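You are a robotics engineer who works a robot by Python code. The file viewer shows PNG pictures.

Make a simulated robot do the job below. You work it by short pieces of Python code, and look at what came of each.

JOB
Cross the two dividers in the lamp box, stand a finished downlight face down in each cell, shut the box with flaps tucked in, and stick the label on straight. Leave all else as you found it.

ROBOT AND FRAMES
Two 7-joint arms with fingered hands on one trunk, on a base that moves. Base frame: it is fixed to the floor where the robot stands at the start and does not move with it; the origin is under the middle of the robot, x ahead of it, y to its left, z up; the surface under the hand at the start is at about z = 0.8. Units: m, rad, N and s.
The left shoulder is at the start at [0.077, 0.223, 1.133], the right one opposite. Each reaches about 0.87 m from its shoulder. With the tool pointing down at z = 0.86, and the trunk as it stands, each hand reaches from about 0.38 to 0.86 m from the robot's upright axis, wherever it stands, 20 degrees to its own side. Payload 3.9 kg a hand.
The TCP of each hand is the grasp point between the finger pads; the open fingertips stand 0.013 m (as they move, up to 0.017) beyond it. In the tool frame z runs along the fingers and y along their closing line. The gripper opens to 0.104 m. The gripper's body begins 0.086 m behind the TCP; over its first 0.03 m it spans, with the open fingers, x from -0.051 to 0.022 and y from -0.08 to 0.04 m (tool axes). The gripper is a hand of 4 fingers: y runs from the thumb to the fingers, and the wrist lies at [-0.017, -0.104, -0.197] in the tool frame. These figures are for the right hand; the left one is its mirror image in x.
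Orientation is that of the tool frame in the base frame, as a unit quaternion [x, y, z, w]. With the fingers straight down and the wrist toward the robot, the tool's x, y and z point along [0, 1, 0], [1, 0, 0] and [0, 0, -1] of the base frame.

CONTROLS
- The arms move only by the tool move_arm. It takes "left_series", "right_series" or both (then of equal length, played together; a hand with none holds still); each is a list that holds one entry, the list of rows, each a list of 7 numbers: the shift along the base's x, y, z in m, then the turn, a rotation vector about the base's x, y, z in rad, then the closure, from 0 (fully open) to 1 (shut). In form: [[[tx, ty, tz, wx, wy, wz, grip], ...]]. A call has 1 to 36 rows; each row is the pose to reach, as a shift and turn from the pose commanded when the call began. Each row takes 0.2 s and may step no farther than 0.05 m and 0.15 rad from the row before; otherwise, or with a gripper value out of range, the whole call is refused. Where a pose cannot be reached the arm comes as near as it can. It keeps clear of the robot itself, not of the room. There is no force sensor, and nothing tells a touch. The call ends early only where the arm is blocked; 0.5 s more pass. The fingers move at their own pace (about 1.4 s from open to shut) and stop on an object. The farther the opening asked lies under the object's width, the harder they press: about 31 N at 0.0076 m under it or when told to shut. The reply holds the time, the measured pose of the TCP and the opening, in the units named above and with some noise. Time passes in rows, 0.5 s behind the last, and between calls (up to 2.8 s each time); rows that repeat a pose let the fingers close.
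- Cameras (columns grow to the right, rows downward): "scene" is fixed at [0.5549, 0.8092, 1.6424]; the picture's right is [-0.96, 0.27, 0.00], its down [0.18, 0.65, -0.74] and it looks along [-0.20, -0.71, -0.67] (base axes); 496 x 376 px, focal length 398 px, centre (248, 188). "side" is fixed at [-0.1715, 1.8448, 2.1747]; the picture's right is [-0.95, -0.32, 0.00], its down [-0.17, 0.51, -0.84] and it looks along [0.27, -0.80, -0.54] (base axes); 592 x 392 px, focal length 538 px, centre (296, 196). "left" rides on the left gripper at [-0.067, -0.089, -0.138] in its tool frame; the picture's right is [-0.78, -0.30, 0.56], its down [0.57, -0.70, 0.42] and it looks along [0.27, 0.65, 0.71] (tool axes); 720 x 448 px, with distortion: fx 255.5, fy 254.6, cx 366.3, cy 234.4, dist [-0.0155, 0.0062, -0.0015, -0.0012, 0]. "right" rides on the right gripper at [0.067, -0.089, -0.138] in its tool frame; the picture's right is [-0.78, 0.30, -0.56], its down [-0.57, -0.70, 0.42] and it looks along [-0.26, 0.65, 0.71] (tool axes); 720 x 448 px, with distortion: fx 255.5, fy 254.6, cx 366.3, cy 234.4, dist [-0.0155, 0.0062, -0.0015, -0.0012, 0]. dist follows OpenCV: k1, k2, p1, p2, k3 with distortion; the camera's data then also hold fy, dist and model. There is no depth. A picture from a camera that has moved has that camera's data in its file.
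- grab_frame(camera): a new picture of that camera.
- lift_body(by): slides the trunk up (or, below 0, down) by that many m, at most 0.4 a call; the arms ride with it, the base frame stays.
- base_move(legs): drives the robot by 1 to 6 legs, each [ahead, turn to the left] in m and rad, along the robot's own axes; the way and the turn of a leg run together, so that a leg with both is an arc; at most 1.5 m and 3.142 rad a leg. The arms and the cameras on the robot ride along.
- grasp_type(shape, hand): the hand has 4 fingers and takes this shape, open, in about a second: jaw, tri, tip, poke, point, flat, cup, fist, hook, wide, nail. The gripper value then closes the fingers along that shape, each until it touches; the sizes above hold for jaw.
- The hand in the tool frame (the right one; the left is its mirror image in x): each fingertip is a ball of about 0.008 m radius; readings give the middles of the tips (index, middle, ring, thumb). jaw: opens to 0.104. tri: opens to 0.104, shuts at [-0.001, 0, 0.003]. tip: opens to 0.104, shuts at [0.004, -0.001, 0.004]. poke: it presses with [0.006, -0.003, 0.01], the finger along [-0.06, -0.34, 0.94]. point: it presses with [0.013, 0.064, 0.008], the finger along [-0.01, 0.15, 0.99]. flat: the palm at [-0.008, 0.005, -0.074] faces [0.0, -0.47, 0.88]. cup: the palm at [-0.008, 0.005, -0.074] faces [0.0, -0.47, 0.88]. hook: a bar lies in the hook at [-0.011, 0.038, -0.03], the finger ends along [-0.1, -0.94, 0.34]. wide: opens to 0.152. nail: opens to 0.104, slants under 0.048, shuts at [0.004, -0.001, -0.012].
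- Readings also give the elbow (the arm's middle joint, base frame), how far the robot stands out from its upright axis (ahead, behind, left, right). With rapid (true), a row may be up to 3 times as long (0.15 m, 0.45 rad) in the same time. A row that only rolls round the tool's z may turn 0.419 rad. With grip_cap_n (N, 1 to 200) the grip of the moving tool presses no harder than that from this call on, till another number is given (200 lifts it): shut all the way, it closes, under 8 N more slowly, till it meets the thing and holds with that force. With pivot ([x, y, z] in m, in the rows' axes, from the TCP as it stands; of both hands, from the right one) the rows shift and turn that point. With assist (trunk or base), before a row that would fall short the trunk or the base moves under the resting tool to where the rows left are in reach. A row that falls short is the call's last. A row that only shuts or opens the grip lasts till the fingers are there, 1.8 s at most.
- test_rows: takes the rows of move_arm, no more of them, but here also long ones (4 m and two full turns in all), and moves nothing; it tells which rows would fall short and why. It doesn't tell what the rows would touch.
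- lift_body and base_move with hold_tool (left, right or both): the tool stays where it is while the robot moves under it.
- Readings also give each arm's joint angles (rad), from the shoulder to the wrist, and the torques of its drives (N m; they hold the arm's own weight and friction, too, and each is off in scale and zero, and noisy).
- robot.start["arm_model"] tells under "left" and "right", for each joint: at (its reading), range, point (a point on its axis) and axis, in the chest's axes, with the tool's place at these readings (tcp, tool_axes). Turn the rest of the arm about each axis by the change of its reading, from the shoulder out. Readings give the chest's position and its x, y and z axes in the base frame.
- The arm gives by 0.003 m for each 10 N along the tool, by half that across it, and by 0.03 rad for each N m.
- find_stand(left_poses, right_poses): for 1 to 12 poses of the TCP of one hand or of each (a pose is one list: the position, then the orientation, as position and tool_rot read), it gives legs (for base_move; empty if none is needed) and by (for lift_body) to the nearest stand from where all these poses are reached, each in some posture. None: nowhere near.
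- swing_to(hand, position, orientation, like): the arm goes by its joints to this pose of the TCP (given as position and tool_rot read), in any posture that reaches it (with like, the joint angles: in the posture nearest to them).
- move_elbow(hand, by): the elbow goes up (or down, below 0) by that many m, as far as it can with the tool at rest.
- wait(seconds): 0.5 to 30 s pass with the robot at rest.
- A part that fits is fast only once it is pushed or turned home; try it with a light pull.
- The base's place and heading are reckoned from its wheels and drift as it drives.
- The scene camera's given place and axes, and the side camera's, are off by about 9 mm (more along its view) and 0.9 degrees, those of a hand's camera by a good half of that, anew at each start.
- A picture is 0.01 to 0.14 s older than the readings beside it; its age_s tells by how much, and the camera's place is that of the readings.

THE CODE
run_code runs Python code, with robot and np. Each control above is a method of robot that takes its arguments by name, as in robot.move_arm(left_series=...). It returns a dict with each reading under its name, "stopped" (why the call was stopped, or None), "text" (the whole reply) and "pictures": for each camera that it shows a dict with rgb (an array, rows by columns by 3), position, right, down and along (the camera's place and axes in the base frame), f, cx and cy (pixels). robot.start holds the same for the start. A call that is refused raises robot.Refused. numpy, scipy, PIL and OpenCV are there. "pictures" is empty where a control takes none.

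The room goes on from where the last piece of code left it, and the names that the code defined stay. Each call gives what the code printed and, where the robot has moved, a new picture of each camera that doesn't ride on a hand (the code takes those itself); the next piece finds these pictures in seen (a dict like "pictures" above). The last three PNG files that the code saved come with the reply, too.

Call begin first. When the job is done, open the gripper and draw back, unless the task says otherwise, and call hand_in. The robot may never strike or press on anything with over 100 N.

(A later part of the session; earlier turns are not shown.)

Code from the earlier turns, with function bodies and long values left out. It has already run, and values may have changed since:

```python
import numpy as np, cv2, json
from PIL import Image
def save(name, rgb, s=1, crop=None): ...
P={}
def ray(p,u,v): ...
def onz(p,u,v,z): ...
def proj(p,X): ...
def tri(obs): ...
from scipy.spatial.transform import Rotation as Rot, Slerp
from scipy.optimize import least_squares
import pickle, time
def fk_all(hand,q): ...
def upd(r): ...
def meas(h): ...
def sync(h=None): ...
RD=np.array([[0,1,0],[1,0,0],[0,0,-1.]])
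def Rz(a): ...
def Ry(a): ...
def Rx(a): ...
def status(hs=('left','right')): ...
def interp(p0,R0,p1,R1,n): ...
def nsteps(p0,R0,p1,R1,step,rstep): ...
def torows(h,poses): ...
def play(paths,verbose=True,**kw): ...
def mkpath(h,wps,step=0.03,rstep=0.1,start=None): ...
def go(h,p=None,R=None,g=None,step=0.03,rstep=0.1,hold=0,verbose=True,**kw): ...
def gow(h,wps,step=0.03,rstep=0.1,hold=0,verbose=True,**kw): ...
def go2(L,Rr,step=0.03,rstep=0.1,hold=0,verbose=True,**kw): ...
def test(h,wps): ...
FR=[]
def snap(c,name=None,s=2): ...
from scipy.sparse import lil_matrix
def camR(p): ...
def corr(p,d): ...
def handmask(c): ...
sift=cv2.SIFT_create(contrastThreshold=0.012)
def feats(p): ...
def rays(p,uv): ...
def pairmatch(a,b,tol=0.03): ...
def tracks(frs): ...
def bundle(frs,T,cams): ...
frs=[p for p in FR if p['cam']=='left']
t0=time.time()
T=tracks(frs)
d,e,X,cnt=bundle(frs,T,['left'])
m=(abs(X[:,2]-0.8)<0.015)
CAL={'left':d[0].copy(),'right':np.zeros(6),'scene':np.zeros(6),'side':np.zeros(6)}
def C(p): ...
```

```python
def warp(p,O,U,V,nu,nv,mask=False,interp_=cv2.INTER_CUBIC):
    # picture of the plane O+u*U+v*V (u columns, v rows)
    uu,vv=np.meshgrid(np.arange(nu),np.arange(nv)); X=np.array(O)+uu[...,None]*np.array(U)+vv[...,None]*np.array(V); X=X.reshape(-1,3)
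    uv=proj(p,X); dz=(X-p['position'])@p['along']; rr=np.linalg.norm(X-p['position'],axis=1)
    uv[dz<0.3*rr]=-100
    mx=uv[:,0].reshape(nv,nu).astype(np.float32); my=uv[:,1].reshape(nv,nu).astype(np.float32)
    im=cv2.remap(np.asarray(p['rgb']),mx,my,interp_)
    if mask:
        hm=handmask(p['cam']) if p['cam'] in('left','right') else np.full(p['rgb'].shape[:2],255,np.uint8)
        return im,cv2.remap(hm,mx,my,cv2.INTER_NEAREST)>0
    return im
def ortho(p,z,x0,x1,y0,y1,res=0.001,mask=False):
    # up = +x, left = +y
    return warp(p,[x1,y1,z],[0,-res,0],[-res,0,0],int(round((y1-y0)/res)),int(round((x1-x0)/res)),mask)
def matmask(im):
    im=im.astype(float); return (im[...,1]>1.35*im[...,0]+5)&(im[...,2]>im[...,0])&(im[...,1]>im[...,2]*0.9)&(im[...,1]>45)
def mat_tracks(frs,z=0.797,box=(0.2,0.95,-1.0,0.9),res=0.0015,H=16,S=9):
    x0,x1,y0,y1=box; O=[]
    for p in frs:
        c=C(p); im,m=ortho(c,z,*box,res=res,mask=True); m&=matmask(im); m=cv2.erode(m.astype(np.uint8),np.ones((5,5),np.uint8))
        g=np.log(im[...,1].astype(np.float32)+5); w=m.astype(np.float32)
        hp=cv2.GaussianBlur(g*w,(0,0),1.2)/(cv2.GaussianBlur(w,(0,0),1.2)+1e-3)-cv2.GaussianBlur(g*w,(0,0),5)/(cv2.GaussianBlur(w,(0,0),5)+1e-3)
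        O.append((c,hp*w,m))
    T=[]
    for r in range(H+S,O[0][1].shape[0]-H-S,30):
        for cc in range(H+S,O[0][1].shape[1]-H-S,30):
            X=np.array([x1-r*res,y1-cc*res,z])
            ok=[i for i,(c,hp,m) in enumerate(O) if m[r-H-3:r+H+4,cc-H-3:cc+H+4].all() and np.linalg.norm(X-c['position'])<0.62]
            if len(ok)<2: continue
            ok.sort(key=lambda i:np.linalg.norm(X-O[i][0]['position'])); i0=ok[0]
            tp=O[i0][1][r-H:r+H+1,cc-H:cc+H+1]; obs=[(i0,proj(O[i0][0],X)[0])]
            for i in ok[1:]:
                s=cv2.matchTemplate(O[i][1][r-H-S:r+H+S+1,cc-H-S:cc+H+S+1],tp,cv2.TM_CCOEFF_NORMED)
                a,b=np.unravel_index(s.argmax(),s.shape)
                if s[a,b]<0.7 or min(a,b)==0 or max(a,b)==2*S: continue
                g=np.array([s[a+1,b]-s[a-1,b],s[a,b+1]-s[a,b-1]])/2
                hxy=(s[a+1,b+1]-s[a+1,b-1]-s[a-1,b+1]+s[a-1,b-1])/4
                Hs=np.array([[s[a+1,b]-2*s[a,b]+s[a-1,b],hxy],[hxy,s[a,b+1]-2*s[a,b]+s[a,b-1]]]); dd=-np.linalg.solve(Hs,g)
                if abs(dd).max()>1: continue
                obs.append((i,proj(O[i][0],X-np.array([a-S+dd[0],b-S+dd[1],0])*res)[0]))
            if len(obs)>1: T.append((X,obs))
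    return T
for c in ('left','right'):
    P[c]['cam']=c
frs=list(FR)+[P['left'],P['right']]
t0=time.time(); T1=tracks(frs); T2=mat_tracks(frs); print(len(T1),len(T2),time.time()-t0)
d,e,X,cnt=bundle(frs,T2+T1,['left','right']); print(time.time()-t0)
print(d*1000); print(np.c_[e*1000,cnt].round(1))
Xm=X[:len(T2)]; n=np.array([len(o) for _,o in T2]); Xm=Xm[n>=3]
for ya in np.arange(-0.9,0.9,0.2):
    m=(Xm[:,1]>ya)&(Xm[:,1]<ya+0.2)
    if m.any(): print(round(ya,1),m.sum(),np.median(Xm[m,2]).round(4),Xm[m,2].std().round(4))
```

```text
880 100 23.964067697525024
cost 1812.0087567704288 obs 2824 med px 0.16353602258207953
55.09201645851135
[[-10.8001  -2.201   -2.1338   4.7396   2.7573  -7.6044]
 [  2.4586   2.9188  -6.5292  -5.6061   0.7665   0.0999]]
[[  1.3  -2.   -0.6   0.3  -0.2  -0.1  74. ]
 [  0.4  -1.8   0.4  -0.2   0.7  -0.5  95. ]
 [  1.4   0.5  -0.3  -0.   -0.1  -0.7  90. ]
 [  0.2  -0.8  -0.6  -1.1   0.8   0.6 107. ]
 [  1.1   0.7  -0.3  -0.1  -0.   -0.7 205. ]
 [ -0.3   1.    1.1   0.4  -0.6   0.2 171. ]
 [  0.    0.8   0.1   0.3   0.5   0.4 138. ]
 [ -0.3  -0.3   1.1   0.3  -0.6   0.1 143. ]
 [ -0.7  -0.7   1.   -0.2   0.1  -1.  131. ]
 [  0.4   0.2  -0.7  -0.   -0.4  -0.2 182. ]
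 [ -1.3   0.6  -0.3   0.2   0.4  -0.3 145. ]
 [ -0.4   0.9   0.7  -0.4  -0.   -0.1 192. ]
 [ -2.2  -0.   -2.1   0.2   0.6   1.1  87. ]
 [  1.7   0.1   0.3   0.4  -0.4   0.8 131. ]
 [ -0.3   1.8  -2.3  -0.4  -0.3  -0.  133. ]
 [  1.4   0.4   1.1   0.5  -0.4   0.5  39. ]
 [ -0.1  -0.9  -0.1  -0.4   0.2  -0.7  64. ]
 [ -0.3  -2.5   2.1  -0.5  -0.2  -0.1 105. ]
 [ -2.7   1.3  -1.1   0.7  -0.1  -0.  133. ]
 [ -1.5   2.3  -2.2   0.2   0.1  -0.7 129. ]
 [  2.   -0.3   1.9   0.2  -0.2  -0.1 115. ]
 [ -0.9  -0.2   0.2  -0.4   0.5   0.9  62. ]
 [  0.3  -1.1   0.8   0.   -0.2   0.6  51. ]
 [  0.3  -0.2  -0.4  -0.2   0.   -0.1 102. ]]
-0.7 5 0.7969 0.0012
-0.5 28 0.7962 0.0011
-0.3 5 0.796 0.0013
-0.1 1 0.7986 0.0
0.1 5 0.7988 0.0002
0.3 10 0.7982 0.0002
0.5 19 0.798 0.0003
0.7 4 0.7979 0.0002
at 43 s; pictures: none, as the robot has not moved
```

```python
CAL['left']=d[0].copy(); CAL['right']=d[1].copy()
for p,ee in zip(frs,e): p['e']=ee
ZT=0.798
from PIL import ImageDraw
def zoom(p,crop,s=6,name=None,pts=None,lines=None,grid=20):
    if isinstance(p,(int,np.integer)): p=FR[p]
    u0,v0,u1,v1=crop
    im=Image.fromarray(np.asarray(p['rgb'])).crop(crop).resize(((u1-u0)*s,(v1-v0)*s),Image.BICUBIC); dr=ImageDraw.Draw(im)
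    f=lambda u,v:((u-u0+0.5)*s,(v-v0+0.5)*s)
    if grid:
        for u in range((u0//grid+1)*grid,u1,grid): x=f(u,0)[0]; dr.line([(x,0),(x,8)],fill='yellow'); dr.text((x+2,8),str(u),fill='yellow')
        for v in range((v0//grid+1)*grid,v1,grid): y=f(0,v)[1]; dr.line([(0,y),(8,y)],fill='yellow'); dr.text((10,y-5),str(v),fill='yellow')
    c=C(p)
    if pts is not None:
        for u,v in proj(c,np.array(pts)): x,y=f(u,v); dr.ellipse([x-2.5,y-2.5,x+2.5,y+2.5],outline='red')
    for L in (lines or []):
        L=np.array(L); Q=np.concatenate([np.linspace(L[i],L[i+1],8) for i in range(len(L)-1)])
        if ((Q-c['position'])@c['along']<0.01).any(): continue
        dr.line([f(u,v) for u,v in proj(c,Q)],fill=(255,0,0),width=1)
    if name: im.save(name)
    return im
def oview(p,z,x0,x1,y0,y1,res=0.0003,name=None,grid=0.01,lines=None):
    im=Image.fromarray(ortho(C(p),z,x0,x1,y0,y1,res)); dr=ImageDraw.Draw(im)
    for x in np.arange(np.ceil(x0/grid),x1/grid)*grid: r=(x1-x)/res; dr.line([(0,r),(8,r)],fill='yellow'); dr.text((10,r-5),f'{x:.2f}',fill='yellow')
    for y in np.arange(np.ceil(y0/grid),y1/grid)*grid: c=(y1-y)/res; dr.line([(c,0),(c,8)],fill='yellow'); dr.text((c-10,10),f'{y:.2f}',fill='yellow')
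    for L in (lines or []): dr.line([((y1-q[1])/res,(x1-q[0])/res) for q in L],fill='red')
    if name: im.save(name)
    return im
def hcat(ims,name):
    W=sum(i.width for i in ims);Hh=max(i.height for i in ims); o=Image.new('RGB',(W,Hh)); x=0
    for i in ims: o.paste(i,(x,0)); x+=i.width
    o.save(name); return o
def t2(*obs):
    # observations (frame, u, v) in 2x picture pixels
    return tri([(C(f),u/2-0.25,v/2-0.25) for f,u,v in obs])
print('hingeL',t2((P['left'],855,404),(0,929,504),(20,494,162)))
print('hingeR inner',t2((P['left'],1202,78),(0,1180,288),(P['right'],500,302),(1,452,430)))
print('FL top',t2((P['left'],1226,748),(0,1184,752),(20,210,166)))
print('FR top',t2((P['right'],287,639),(1,302,691),(20,447,464)))
print('FR bot',t2((P['right'],292,663),(1,303,697),(20,436,501)))
print('floor BR',t2((P['left'],1188,204),(0,1171,351)))
print('floor BL',t2((P['right'],48,150),(1,132,335),(20,480,226)))
print('lid corner L',t2((P['left'],620,42),(0,838,346)))
print('lid corner R',t2((0,1189,7),(1,510,240),(20,784,176)))
print('flapL tip',t2((P['left'],560,265),(0,779,455)))
print('flapR tip',t2((P['right'],741,104),(1,594,340),(20,813,282)))
print('A top far',t2((5,896,510),(7,799,640),(4,773,546),(10,732,485)))
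print('A top near',t2((5,1329,421),(7,1085,411),(4,1078,606),(10,893,700)))
print('B top far',t2((5,920,572),(7,839,677),(4,768,603),(10,701,530)))
print('B top near',t2((5,1343,511),(7,1139,443),(4,1043,684),(10,819,727)))
hcat([oview(0,0.872,0.36,0.64,-0.26,0.04,0.0004,grid=0.02),oview(21,0.872,0.36,0.64,-0.26,0.04,0.0004,grid=0.02)],'a.png')
hcat([oview(4,0.855,0.30,0.52,0.52,0.76,0.0003,grid=0.02),oview(5,0.855,0.30,0.52,0.52,0.76,0.0003,grid=0.02)],'b.png')
save('c.png',FR[21]['rgb'],2)
```

```text
hingeL (array([0.5678, 0.0177, 0.8671]), [0.0022367446238476794, 0.0012707964126424992, 0.0032851736703177416])
hingeR inner (array([ 0.599 , -0.2007,  0.8727]), [0.004099498653719651, 0.0036289831403614834, 0.0036089641008390247, 0.004083753197019782])
FL top (array([ 0.3747, -0.0131,  0.866 ]), [0.0011552788491951285, 0.001181522660752076, 0.0023361204855708276])
FR top (array([ 0.4096, -0.2422,  0.8697]), [0.0008216692474797106, 0.0006652533008798178, 0.0009190323149007318])
FR bot (array([ 0.4113, -0.2398,  0.8043]), [0.0005769922858262984, 0.0006823701713099589, 0.000944336792489725])
floor BR (array([ 0.6053, -0.2026,  0.7961]), [0.0001481767689685335, 0.00014817676896851582])
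floor BL (array([0.5566, 0.0034, 0.8064]), [0.001040898387814885, 0.0011310254244285914, 0.0015116925023945516])
lid corner L (array([0.5704, 0.0073, 1.059 ]), [0.0005492888444008414, 0.0005492888444008481])
lid corner R (array([ 0.6042, -0.1941,  1.057 ]), [0.002309382093011113, 0.0011697546806211081, 0.0012057874599427265])
flapL tip (array([0.5581, 0.0654, 1.0321]), [0.0002720744213929393, 0.0002720744213929379])
flapR tip (array([ 0.6093, -0.2538,  1.0299]), [0.000641810335491788, 0.0004527976006223304, 0.0008240533529823923])
A top far (array([0.4222, 0.7008, 0.8537]), [0.0004792904613776493, 0.0005351484306457672, 0.0008527868751313517, 0.000613877624994762])
A top near (array([0.3798, 0.5183, 0.8534]), [0.00041964428048957926, 0.0011572486122885602, 0.001023857182652841, 0.001056179908061447])
B top far (array([0.3806, 0.7   , 0.8542]), [0.0013143051914829861, 0.000828091869591177, 0.0009284405301547126, 0.0010909953894704888])
B top near (array([0.3421, 0.5389, 0.8554]), [0.000729085882137974, 0.0005160416827846144, 0.0019272255215792601, 0.0007785404592985984])
at 43 s; pictures: a.png, b.png, c.png
```

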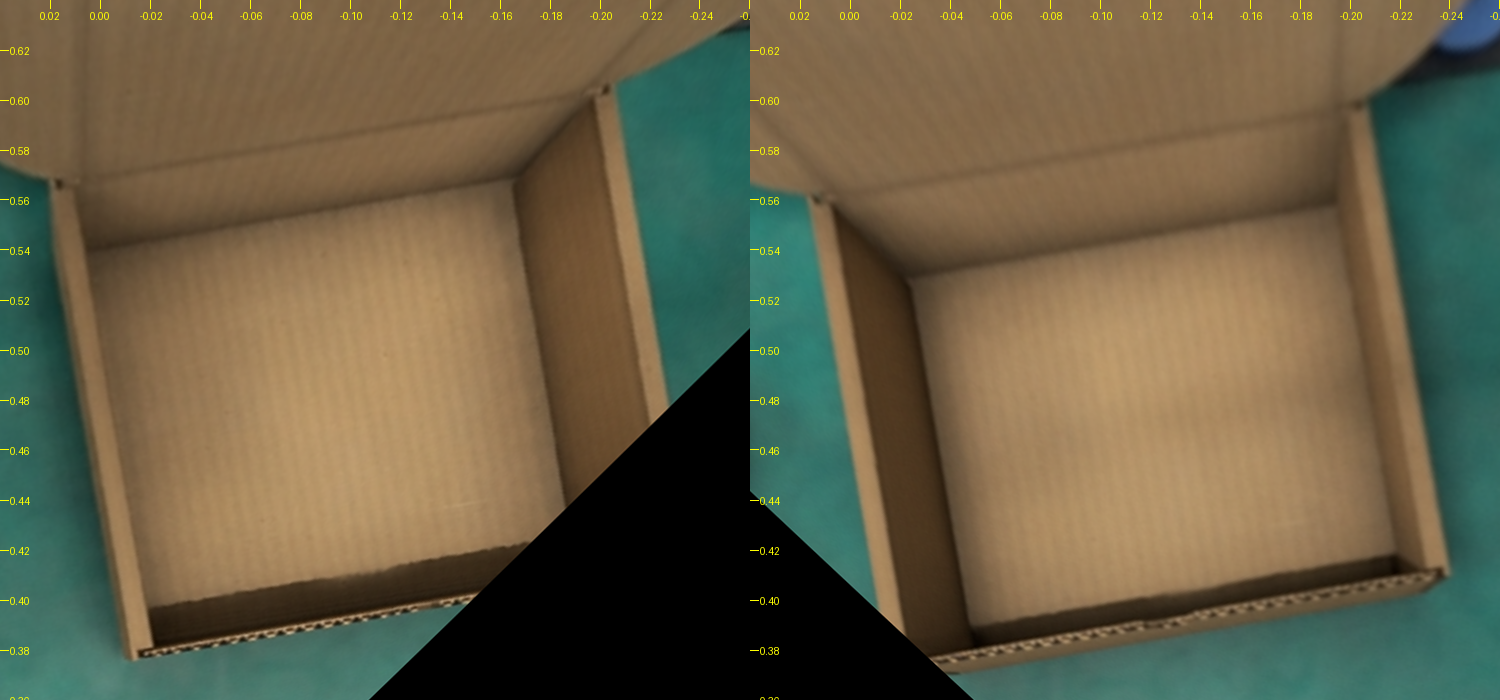

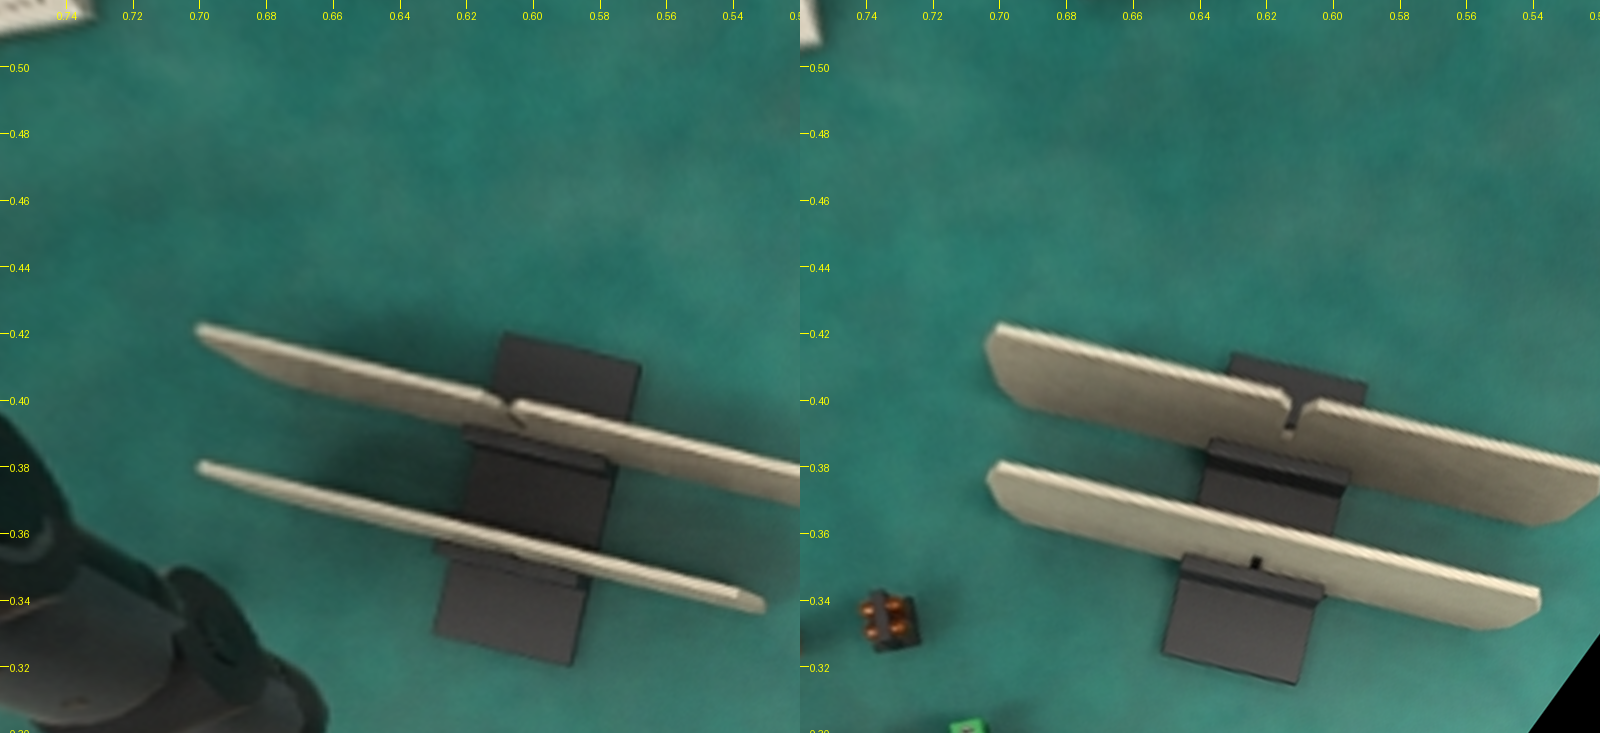

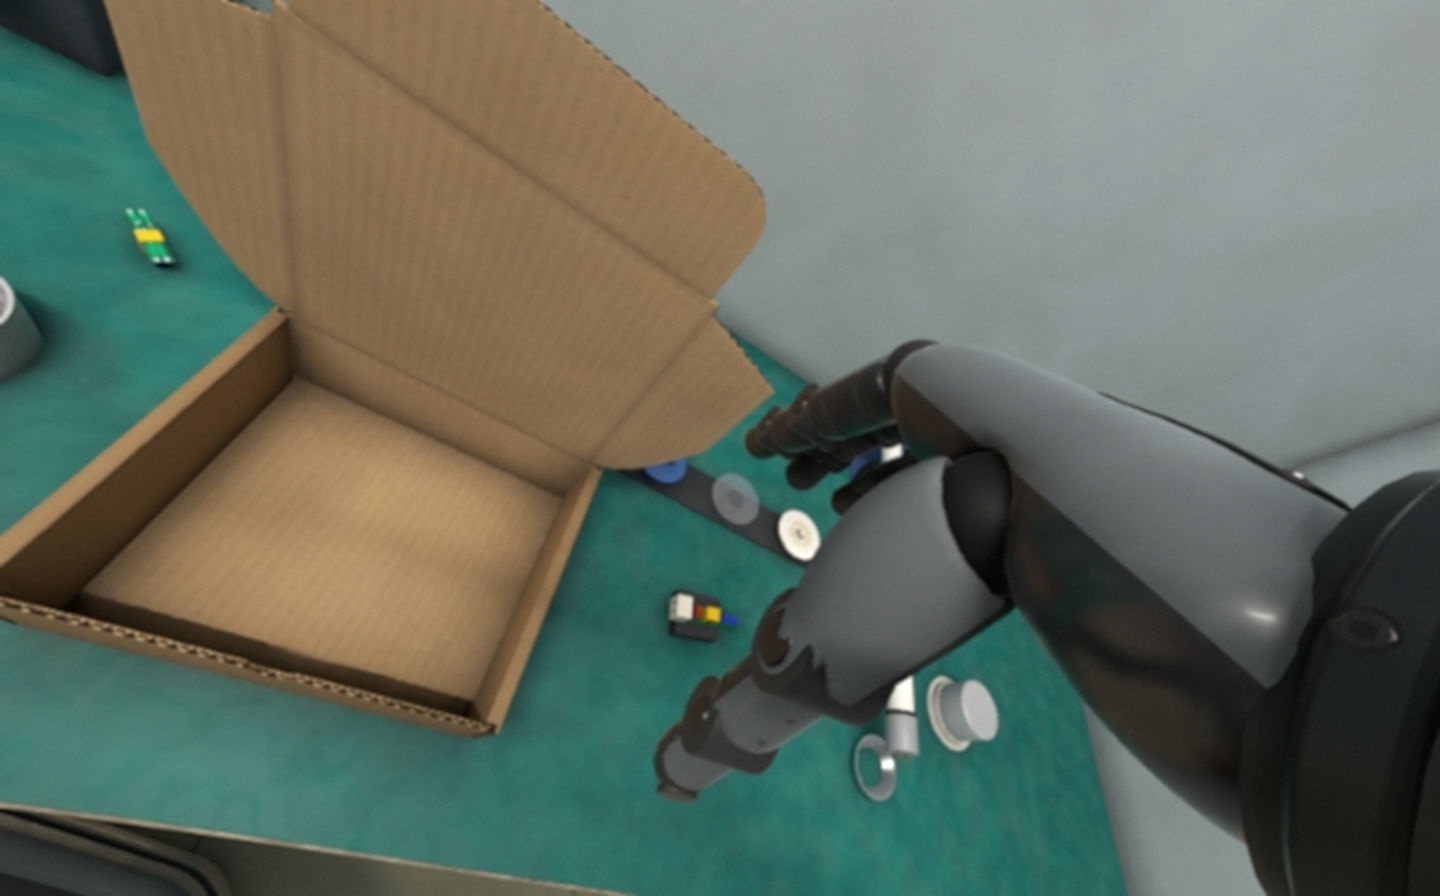

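```python
go('right',[0.42,-0.45,1.08],Rz(0)@RD)
for i,(p,R) in enumerate([([0.45,0.25,1.03],Rz(-20)@RD),([0.45,0.08,1.0],Rz(-45)@RD),([0.47,-0.03,1.02],Rz(-45)@RD),([0.47,-0.08,1.02],Rz(-15)@Ry(10)@RD)]):
    test('left',[(p,R)])
    try:
        go('left',p,R,hold=2); snap('left',f'v{i}.png')
    except RuntimeError as ex: print(ex); break
```

```text
right p [ 0.4213 -0.45    1.0826] err [1.3 0.  2.6] rerr [ 0.2 -0.  -0. ] w 0.1038 q [-0.86  1.31  0.76  2.32  1.23 -0.98  0.41] el [-0.03 -0.5   1.26]
t 45.4 base [0.0013, 0.0008, -0.004] chest z 1.2805 stopped None
every row is in reach
left fingertips at the last pose, as now bent (base frame): [[0.502, 0.219, 1.028], [0.51, 0.24, 1.027], [0.519, 0.262, 1.031], [0.394, 0.271, 1.03]]
left p [0.4508 0.2515 1.0318] err [0.8 1.5 1.8] rerr [-0.2  0.1  0.2] w 0.1037 q [-0.67  1.99  0.25  2.45  0.81 -0.51  1.06] el [0.11 0.49 1.39]
t 48.6 base [0.0013, 0.0008, -0.004] chest z 1.2823 stopped None
frame 22 left
every row is in reach
left fingertips at the last pose, as now bent (base frame): [[0.483, 0.03, 0.998], [0.5, 0.045, 0.997], [0.517, 0.062, 1.001], [0.408, 0.123, 1.0]]
left p [0.4495 0.0811 1.0013] err [-0.5  1.1  1.3] rerr [-0.   0.1 -0.1] w 0.1037 q [-1.17  2.56  0.75  2.26  0.48 -0.3   1.43] el [0.24 0.4  1.41]
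t 50.5 base [0.0013, 0.0008, -0.004] chest z 1.2815 stopped None
frame 23 left
left hand would fall short: row 1 (row 1: joint 1, 2 at its end (1 is at the shoulder); short by 0.113 m and 0.0 rad; another posture of the arm reaches the last pose; with assist the robot looks for a place from which the rows are in reach)
left fingertips at the last pose, as now bent (base frame): [[0.503, -0.08, 1.018], [0.52, -0.065, 1.017], [0.537, -0.048, 1.021], [0.428, 0.013, 1.02]]
!!! STOP None
time_s: 50.9
left hand out of reach, approached as far as the arm can: row 1 (row 1: joint 1, 2 at its end (1 is at the shoulder); short by 0.028 m and 0.0 rad)
left joints allow a turn about the tool's z of: [0.175, 0.0]
left p [0.4506 0.0788 1.0018] err [-19.4 108.8 -18.2] rerr [-0.1 -0.   0. ] w 0.1037 q [-1.16  2.56  0.75  2.26  0.49 -0.3   1.43] el [0.24 0.4  1.41]
t 50.9 base [0.0013, 0.0008, -0.004] chest z 1.2815 stopped None
stopped
at 51 s; pictures: scene, side, v0.png, v1.png
```

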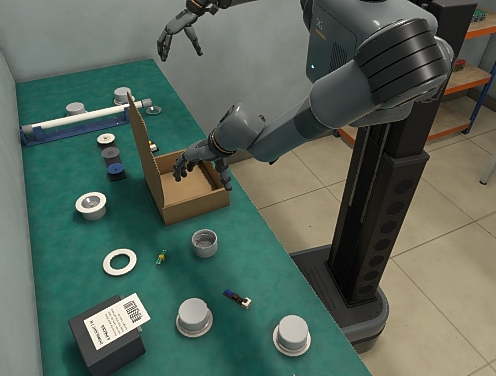

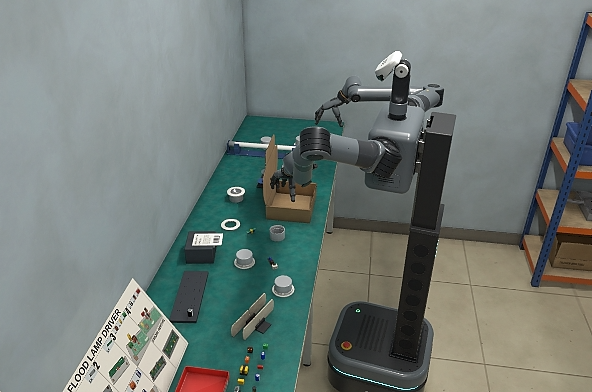

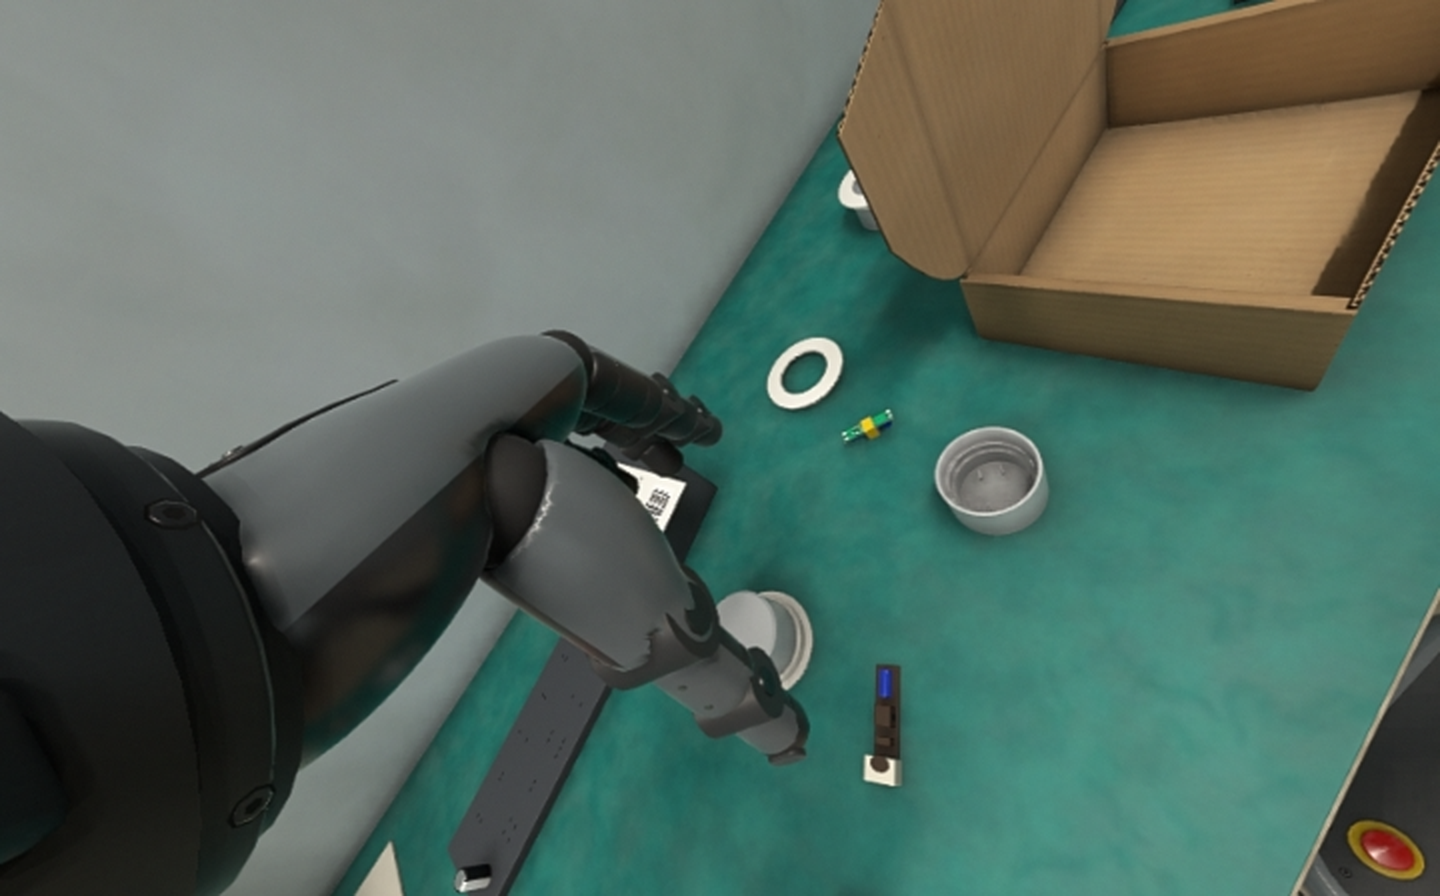

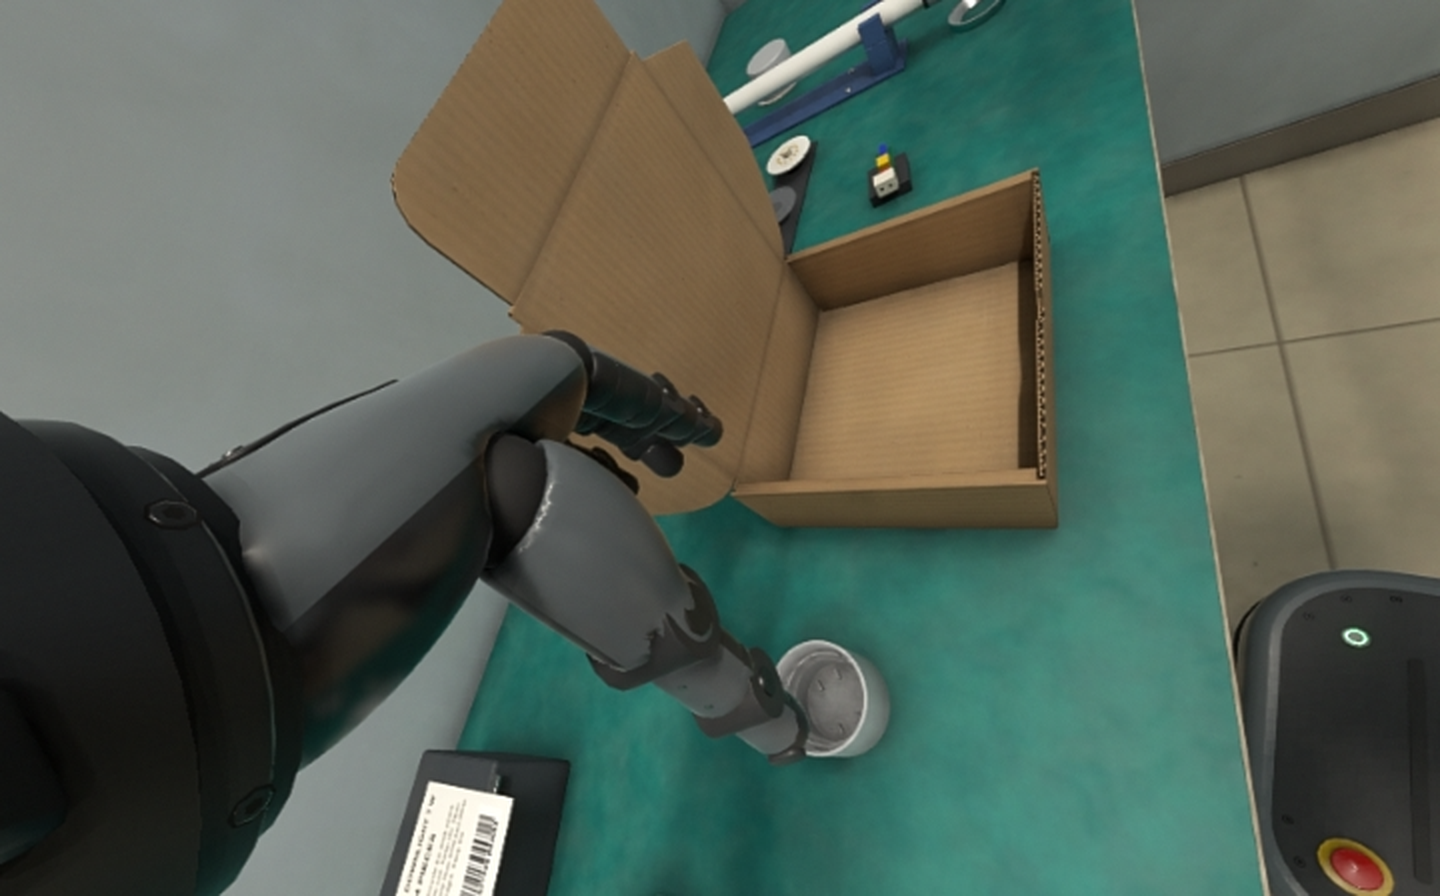

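```python
from scipy.ndimage import map_coordinates, gaussian_filter
def edge_obs(p,segs,rng=3.0,n=14,minG=3.0,sig=0.7):
    # segs: list of (A,B); returns (seg index, t, uv, normal, strength)
    c=C(p); p=FR[p] if isinstance(p,(int,np.integer)) else p
    im=np.asarray(p['rgb']).astype(float); im=np.stack([gaussian_filter(im[...,k],sig) for k in range(3)],-1)
    hm=p.get('mask',handmask(p['cam']) if p['cam'] in('left','right') else np.full(im.shape[:2],255)); out=[]
    s=np.arange(-rng-1,rng+1.01,0.25)
    for k,(A,B) in segs:
        for t in np.linspace(0.06,0.94,n):
            X=A+(B-A)*t
            if (X-c['position'])@c['along']<0.35*np.linalg.norm(X-c['position']): continue
            u,u2=proj(c,[X,X+(B-A)*0.01]); tg=(u2-u)/np.linalg.norm(u2-u); nr=np.array([-tg[1],tg[0]])
            if not(6<u[0]<im.shape[1]-6 and 6<u[1]<im.shape[0]-6) or hm[int(u[1]),int(u[0])]==0: continue
            pr=0
            for o in(-1.5,0,1.5):
                q=u+o*tg+s[:,None]*nr; pr=pr+np.stack([map_coordinates(im[...,ch],[q[:,1],q[:,0]],order=1) for ch in range(3)],1)/3
            g=np.linalg.norm(pr[4:]-pr[:-4],axis=1); ss=s[2:-2]; i=(g*np.exp(-0.5*(ss/(rng*1.2))**2)).argmax()
            if i==0 or i==len(g)-1 or g[i]<minG: continue
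            w=g[max(0,i-3):i+4]**3; so=(ss[max(0,i-3):i+4]*w).sum()/w.sum()
            out.append((k,t,u+so*nr,nr,g[i]))
    return out
def fit_model(model,x0,sig,views,rngs=(5,3,2),verbose=True,**kw):
    # views: {frame: list of segment names}
    x0=np.array(x0,float); x=x0.copy(); sig=np.array(sig,float)
    for rng in rngs:
        M=model(x); O=[(C(f),edge_obs(f,[(k,M[k]) for k in ks],rng,**kw)) for f,ks in views]
        def res(x,raw=False):
            M=model(x); r=[]
            for c,o in O:
                if not o: r.append(np.zeros(0)); continue
                X=np.array([M[k][0]+(M[k][1]-M[k][0])*t for k,t,*_ in o]); r.append(((proj(c,X)-np.array([a[2] for a in o]))*np.array([a[3] for a in o])).sum(1))
            if raw: return r
            r=np.concatenate(r)/0.5; r=np.sign(r)*np.sqrt(np.log1p(r*r))
            return np.r_[r,(x-x0)/sig]
        x=least_squares(res,x,x_scale=sig).x
    if verbose: print('fit',x,[(len(r),round(float(np.median(abs(r))),2) if len(r) else None) for r in res(x,True)])
    return x
def boxT(b):
    R=Rz(b[2]); return lambda a,bb,z: np.array([b[0],b[1],ZT])+R@np.array([a,bb,z])
def boxmodel(b):
    # cx,cy,yaw,Di,Wi,H,tside,tfront,floor
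    T=boxT(b); D,W,H,ts,tf,fl=b[3]/2,b[4]/2,b[5],b[6],b[7],b[8]
    M={}
    for n,s in(('L',1),('R',-1)):
        M[n+'ti']=(T(-D,s*W,H),T(D,s*W,H)); M[n+'to']=(T(-D-tf,s*(W+ts),H),T(D,s*(W+ts),H))
        M[n+'bi']=(T(-D,s*W,fl),T(D,s*W,fl)); M[n+'bo']=(T(-D-tf,s*(W+ts),0),T(D+tf,s*(W+ts),0))
        M[n+'vbi']=(T(D,s*W,fl),T(D,s*W,H)); M[n+'vfo']=(T(-D-tf,s*(W+ts),0),T(-D-tf,s*(W+ts),H)); M[n+'vbo']=(T(D+tf,s*(W+ts),0),T(D+tf,s*(W+ts),H))
        M[n+'vfi']=(T(-D,s*W,fl),T(-D,s*W,H))
    M['Bbi']=(T(D,-W,fl),T(D,W,fl)); M['Fto']=(T(-D-tf,-W,H),T(-D-tf,W,H)); M['Fti']=(T(-D,-W,H),T(-D,W,H)); M['Fbo']=(T(-D-tf,-W,0),T(-D-tf,W,0))
    return M
b0=[0.489,-0.11,9.2,0.19,0.213,0.072,0.009,0.003,0.003]
BOX=fit_model(boxmodel,b0,[.01,.01,2,.01,.01,.01,.003,.001,.001],[(0,['Lti','Lto','Rti','Rto','Rbi','Bbi','Rvbi','Fto']),(P['left'],['Lti','Lto','Rti','Rto','Rbi','Bbi','Rvbi','Fto']),(22,['Lti','Lbo','Lvfo','Lvbo','Rto','Rbi','Bbi','Rvbi']),(23,['Lti','Lbo','Lvfo','Lvbo','Rto','Rbi','Bbi','Rvbi','Fbo']),(21,['Lti','Lto','Rto','Lbi','Rbi','Bbi','Lvbi']),(20,['Lto','Lbi','Rti','Rbo','Fbo','Bbi']),(1,['Lto','Lbi','Rto','Bbi'])])
M=boxmodel(BOX)
zoom(23,(340,60,560,290),5,'a.png',lines=list(M.values())); zoom(0,(440,120,720,400),4,'b.png',lines=list(M.values())); zoom(21,(0,130,330,390),4,'c.png',lines=list(M.values()))
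```

```text
fit [ 0.4913 -0.1103  9.7657  0.1922  0.2127  0.0714  0.0084  0.0025  0.0011] [(94, 0.36), (75, 0.66), (100, 0.24), (125, 0.27), (82, 0.35), (82, 0.53), (31, 0.26)]
at 51 s; pictures: a.png, b.png, c.png
```

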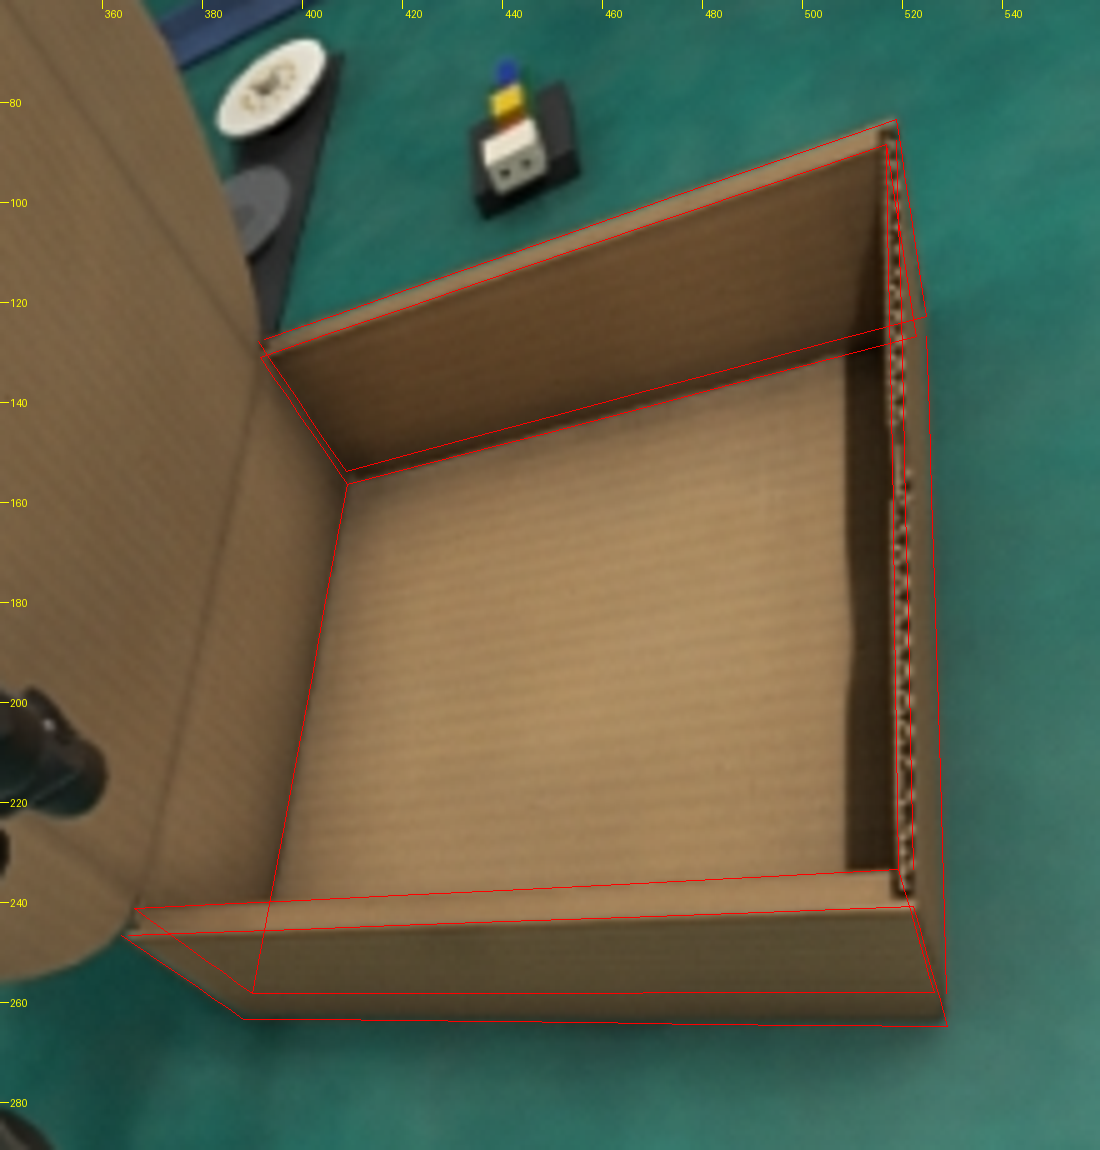

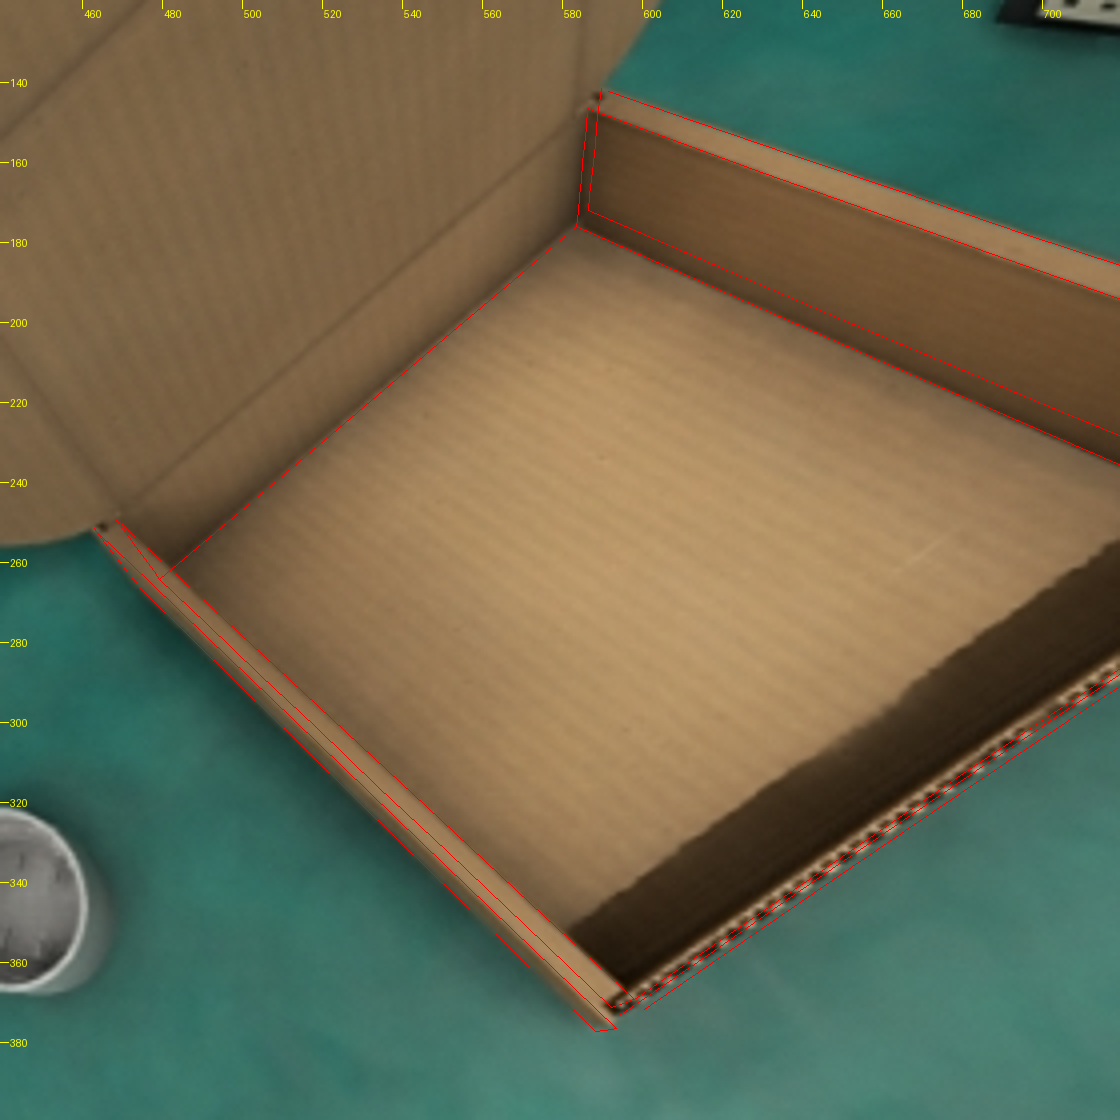

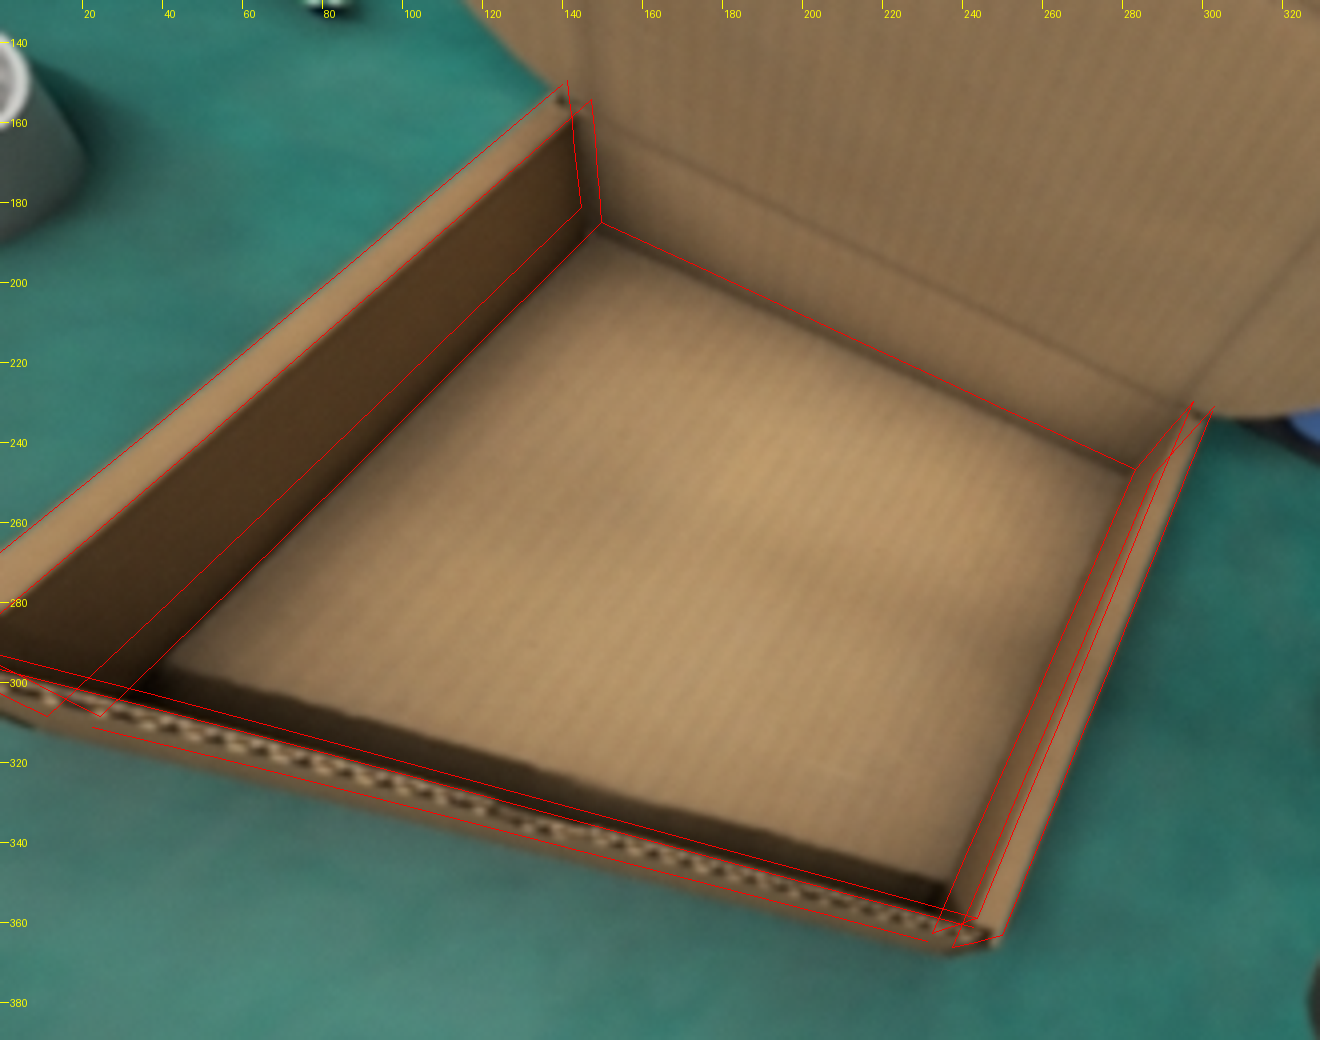

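```python
def bundle2(frs,Tm,Tf,cams,edges=None,model=None,b0=None,bs=None,zfix=None):
    # points are eliminated by triangulation; mat points lie on one plane
    nf=len(frs); nc=len(cams); T=Tm+Tf
    fi=np.array([i for X,o in T for i,_ in o]); pi=np.array([k for k,(X,o) in enumerate(T) for _ in o]); uv=np.array([u for X,o in T for _,u in o])
    loc=np.zeros((len(uv),3))
    for i,p in enumerate(frs):
        m=fi==i
        if m.any(): loc[m]=rays(p,uv[m])@camR(p)
    sg=np.r_[[0.0015]*3,[0.0006]*3]; nb=0 if b0 is None else len(b0)
    x0=np.r_[np.concatenate([CAL[c] for c in cams]),np.concatenate([p.get('e',np.zeros(6)) for p in frs]),ZT,[] if b0 is None else b0]
    ismat=np.arange(len(T))<len(Tm); W=np.ones(len(uv)); X0=np.array([X for X,o in T]); pos=np.array([p['position'] for p in frs])
    dist=np.linalg.norm(X0[pi]-pos[fi],axis=1); sc=np.array([p['f'] for p in frs])[fi]/np.maximum(loc[:,2],0.5)/dist/0.3
    def res(x,raw=False):
        d=x[:6*nc].reshape(nc,6); e=x[6*nc:6*nc+6*nf].reshape(nf,6); z=x[6*nc+6*nf]
        cs=[corr(p,d[cams.index(p['cam'])]+e[i]) for i,p in enumerate(frs)]
        Rs=np.array([np.stack([c['right'],c['down'],c['along']],1) for c in cs]); os=np.array([c['position'] for c in cs])
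        r=np.einsum('nij,nj->ni',Rs[fi],loc); Mx=(np.eye(3)-r[:,:,None]*r[:,None,:]); w2=(W*sc)**2
        A=np.zeros((len(T),3,3)); b=np.zeros((len(T),3)); np.add.at(A,pi,Mx*w2[:,None,None]); np.add.at(b,pi,np.einsum('nij,nj->ni',Mx,os[fi])*w2[:,None])
        A[ismat,2,2]+=1e10; b[ismat,2]+=1e10*z
        X=np.linalg.solve(A,b[...,None])[...,0]; rr=np.einsum('nij,nj->ni',Mx,X[pi]-os[fi])*sc[:,None]
        if raw: return rr
        out=[(rr*W[:,None]).ravel(),(e/sg).ravel(),(d/np.r_[[0.01]*3,[0.006]*3]).ravel()]
        if edges:
            bb=x[-nb:]; M=model(bb); out.append((bb-b0)/bs)
            for i,o in edges:
                Xe=np.array([M[k][0]+(M[k][1]-M[k][0])*t for k,t,*_ in o]); q=((proj(cs[i],Xe)-np.array([a[2] for a in o]))*np.array([a[3] for a in o])).sum(1)/0.7
                out.append(np.sign(q)*np.sqrt(np.log1p(q*q)))
        return np.concatenate(out)
    x=x0
    for it in range(3):
        n=np.linalg.norm(res(x,True),axis=1); W=1/np.sqrt(1+(n/1.5)**2)
        x=least_squares(res,x,x_scale='jac',max_nfev=6).x
    print('med',np.median(np.linalg.norm(res(x,True),axis=1))*0.3)
    return x[:6*nc].reshape(nc,6),x[6*nc:6*nc+6*nf].reshape(nf,6),x[6*nc+6*nf],x[6*nc+6*nf+1:]
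frs=list(FR)+[P['left'],P['right']]
t0=time.time(); T1=tracks(frs); T2=mat_tracks(frs); print(len(T1),len(T2),time.time()-t0)
views=[(0,['Lti','Lto','Rti','Rto','Rbi','Bbi','Rvbi']),(24,['Lti','Lto','Rti','Rto','Rbi','Bbi','Rvbi']),(22,['Lti','Lbo','Lvfo','Lvbo','Rto','Rbi','Bbi','Rvbi']),(23,['Lti','Lbo','Lvfo','Lvbo','Rto','Rbi','Bbi','Rvbi','Fbo']),(21,['Lti','Lto','Rto','Lbi','Rbi','Bbi','Lvbi','Fbo']),(20,['Lto','Lbi','Rti','Rbo','Fbo','Bbi','Lvfo']),(1,['Lto','Lbi','Rto','Bbi','Fbo']),(25,['Lbi','Rti','Rbo','Bbi','Fbo'])]
for rng in (5,2.5):
    M=boxmodel(BOX); edges=[(i,edge_obs(frs[i],[(k,M[k]) for k in ks],rng,n=8)) for i,ks in views]
    d,e,z,BOX=bundle2(frs,T2,T1,['left','right'],edges,boxmodel,np.array([0.491,-0.11,9.7,0.19,0.213,0.0714,0.0085,0.003,0.003]),np.array([.01,.01,2,.01,.01,.01,.003,.0003,.0005]))
    CAL['left']=d[0].copy(); CAL['right']=d[1].copy()
    for p,ee in zip(frs,e): p['e']=ee
    print(d*1000,z,BOX,time.time()-t0)
print((e*1000).round(1))
M=boxmodel(BOX); zoom(21,(0,130,330,390),4,'c.png',lines=list(M.values()))
```

```text
930 111 30.101112365722656
med 0.17808039262962375
[[-11.0287  -1.2446   0.8152   5.1028   2.9599  -7.5666]
 [  4.5878   5.3068  -3.3341  -5.7893  -0.0696  -0.3216]] 0.7978477104829363 [ 0.4901 -0.1098  9.8462  0.1898  0.2121  0.0718  0.0085  0.0031  0.0018] 56.057355880737305
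med 0.17648213121506623
[[-11.1514  -1.0679   0.9813   5.0682   2.9152  -7.5516]
 [  4.9771   5.6115  -3.1209  -5.8554   0.0433  -0.3009]] 0.7978151243753138 [ 0.49   -0.1098  9.8312  0.1898  0.2121  0.0717  0.0085  0.0031  0.0018] 76.7081344127655
[[-0.2 -0.8 -0.3  0.7 -0.3 -0.5]
 [ 0.1 -1.   0.4 -0.1  0.5 -0.5]
 [ 0.4  1.3 -0.1  0.2  0.1 -0.6]
 [-0.4  0.1 -0.5 -1.   1.   0.6]
 [ 1.4 -0.1 -0.  -0.1 -0.1 -0.5]
 [ 0.3  0.7  1.1  0.3 -0.9  0.4]
 [ 0.9  1.1 -0.3  0.1  0.4  0.5]
 [ 0.9  0.5  0.3  0.1 -0.6  0.1]
 [-0.5 -0.5  0.6 -0.1 -0.3 -0.9]
 [-0.  -0.9 -0.3  0.1 -0.4  0.1]
 [-0.5 -0.9  0.  -0.   0.6 -0.3]
 [-0.8  0.1  1.  -0.5  0.2  0. ]
 [-1.3  0.1 -1.9 -0.   0.9  1. ]
 [ 1.6  0.6  0.4  0.6 -0.7  0.9]
 [-0.1  0.1 -1.6 -0.4 -0.  -0.4]
 [ 0.5 -0.5  2.   0.3 -0.4  0.2]
 [-0.4 -0.3 -0.5 -0.7  0.2 -0.6]
 [-0.2 -1.   0.6 -0.5  0.1  0.4]
 [-1.8 -0.1 -0.9  0.7  0.2 -0.3]
 [-1.5 -0.2 -1.2 -0.3  0.3 -1.1]
 [ 1.4  1.7  0.3  0.4 -0.3  0.3]
 [-0.1  0.7  0.4 -0.2  0.6  0.9]
 [ 1.3 -0.7 -0.4  0.4 -0.4  0.1]
 [-0.1 -0.3 -0.4 -0.5 -0.4 -0.3]
 [-1.6  0.5  1.4  0.4  0.2  0.2]
 [ 0.6  0.2  0.1  0.2 -0.5  0.2]]
at 51 s; pictures: c.png
```

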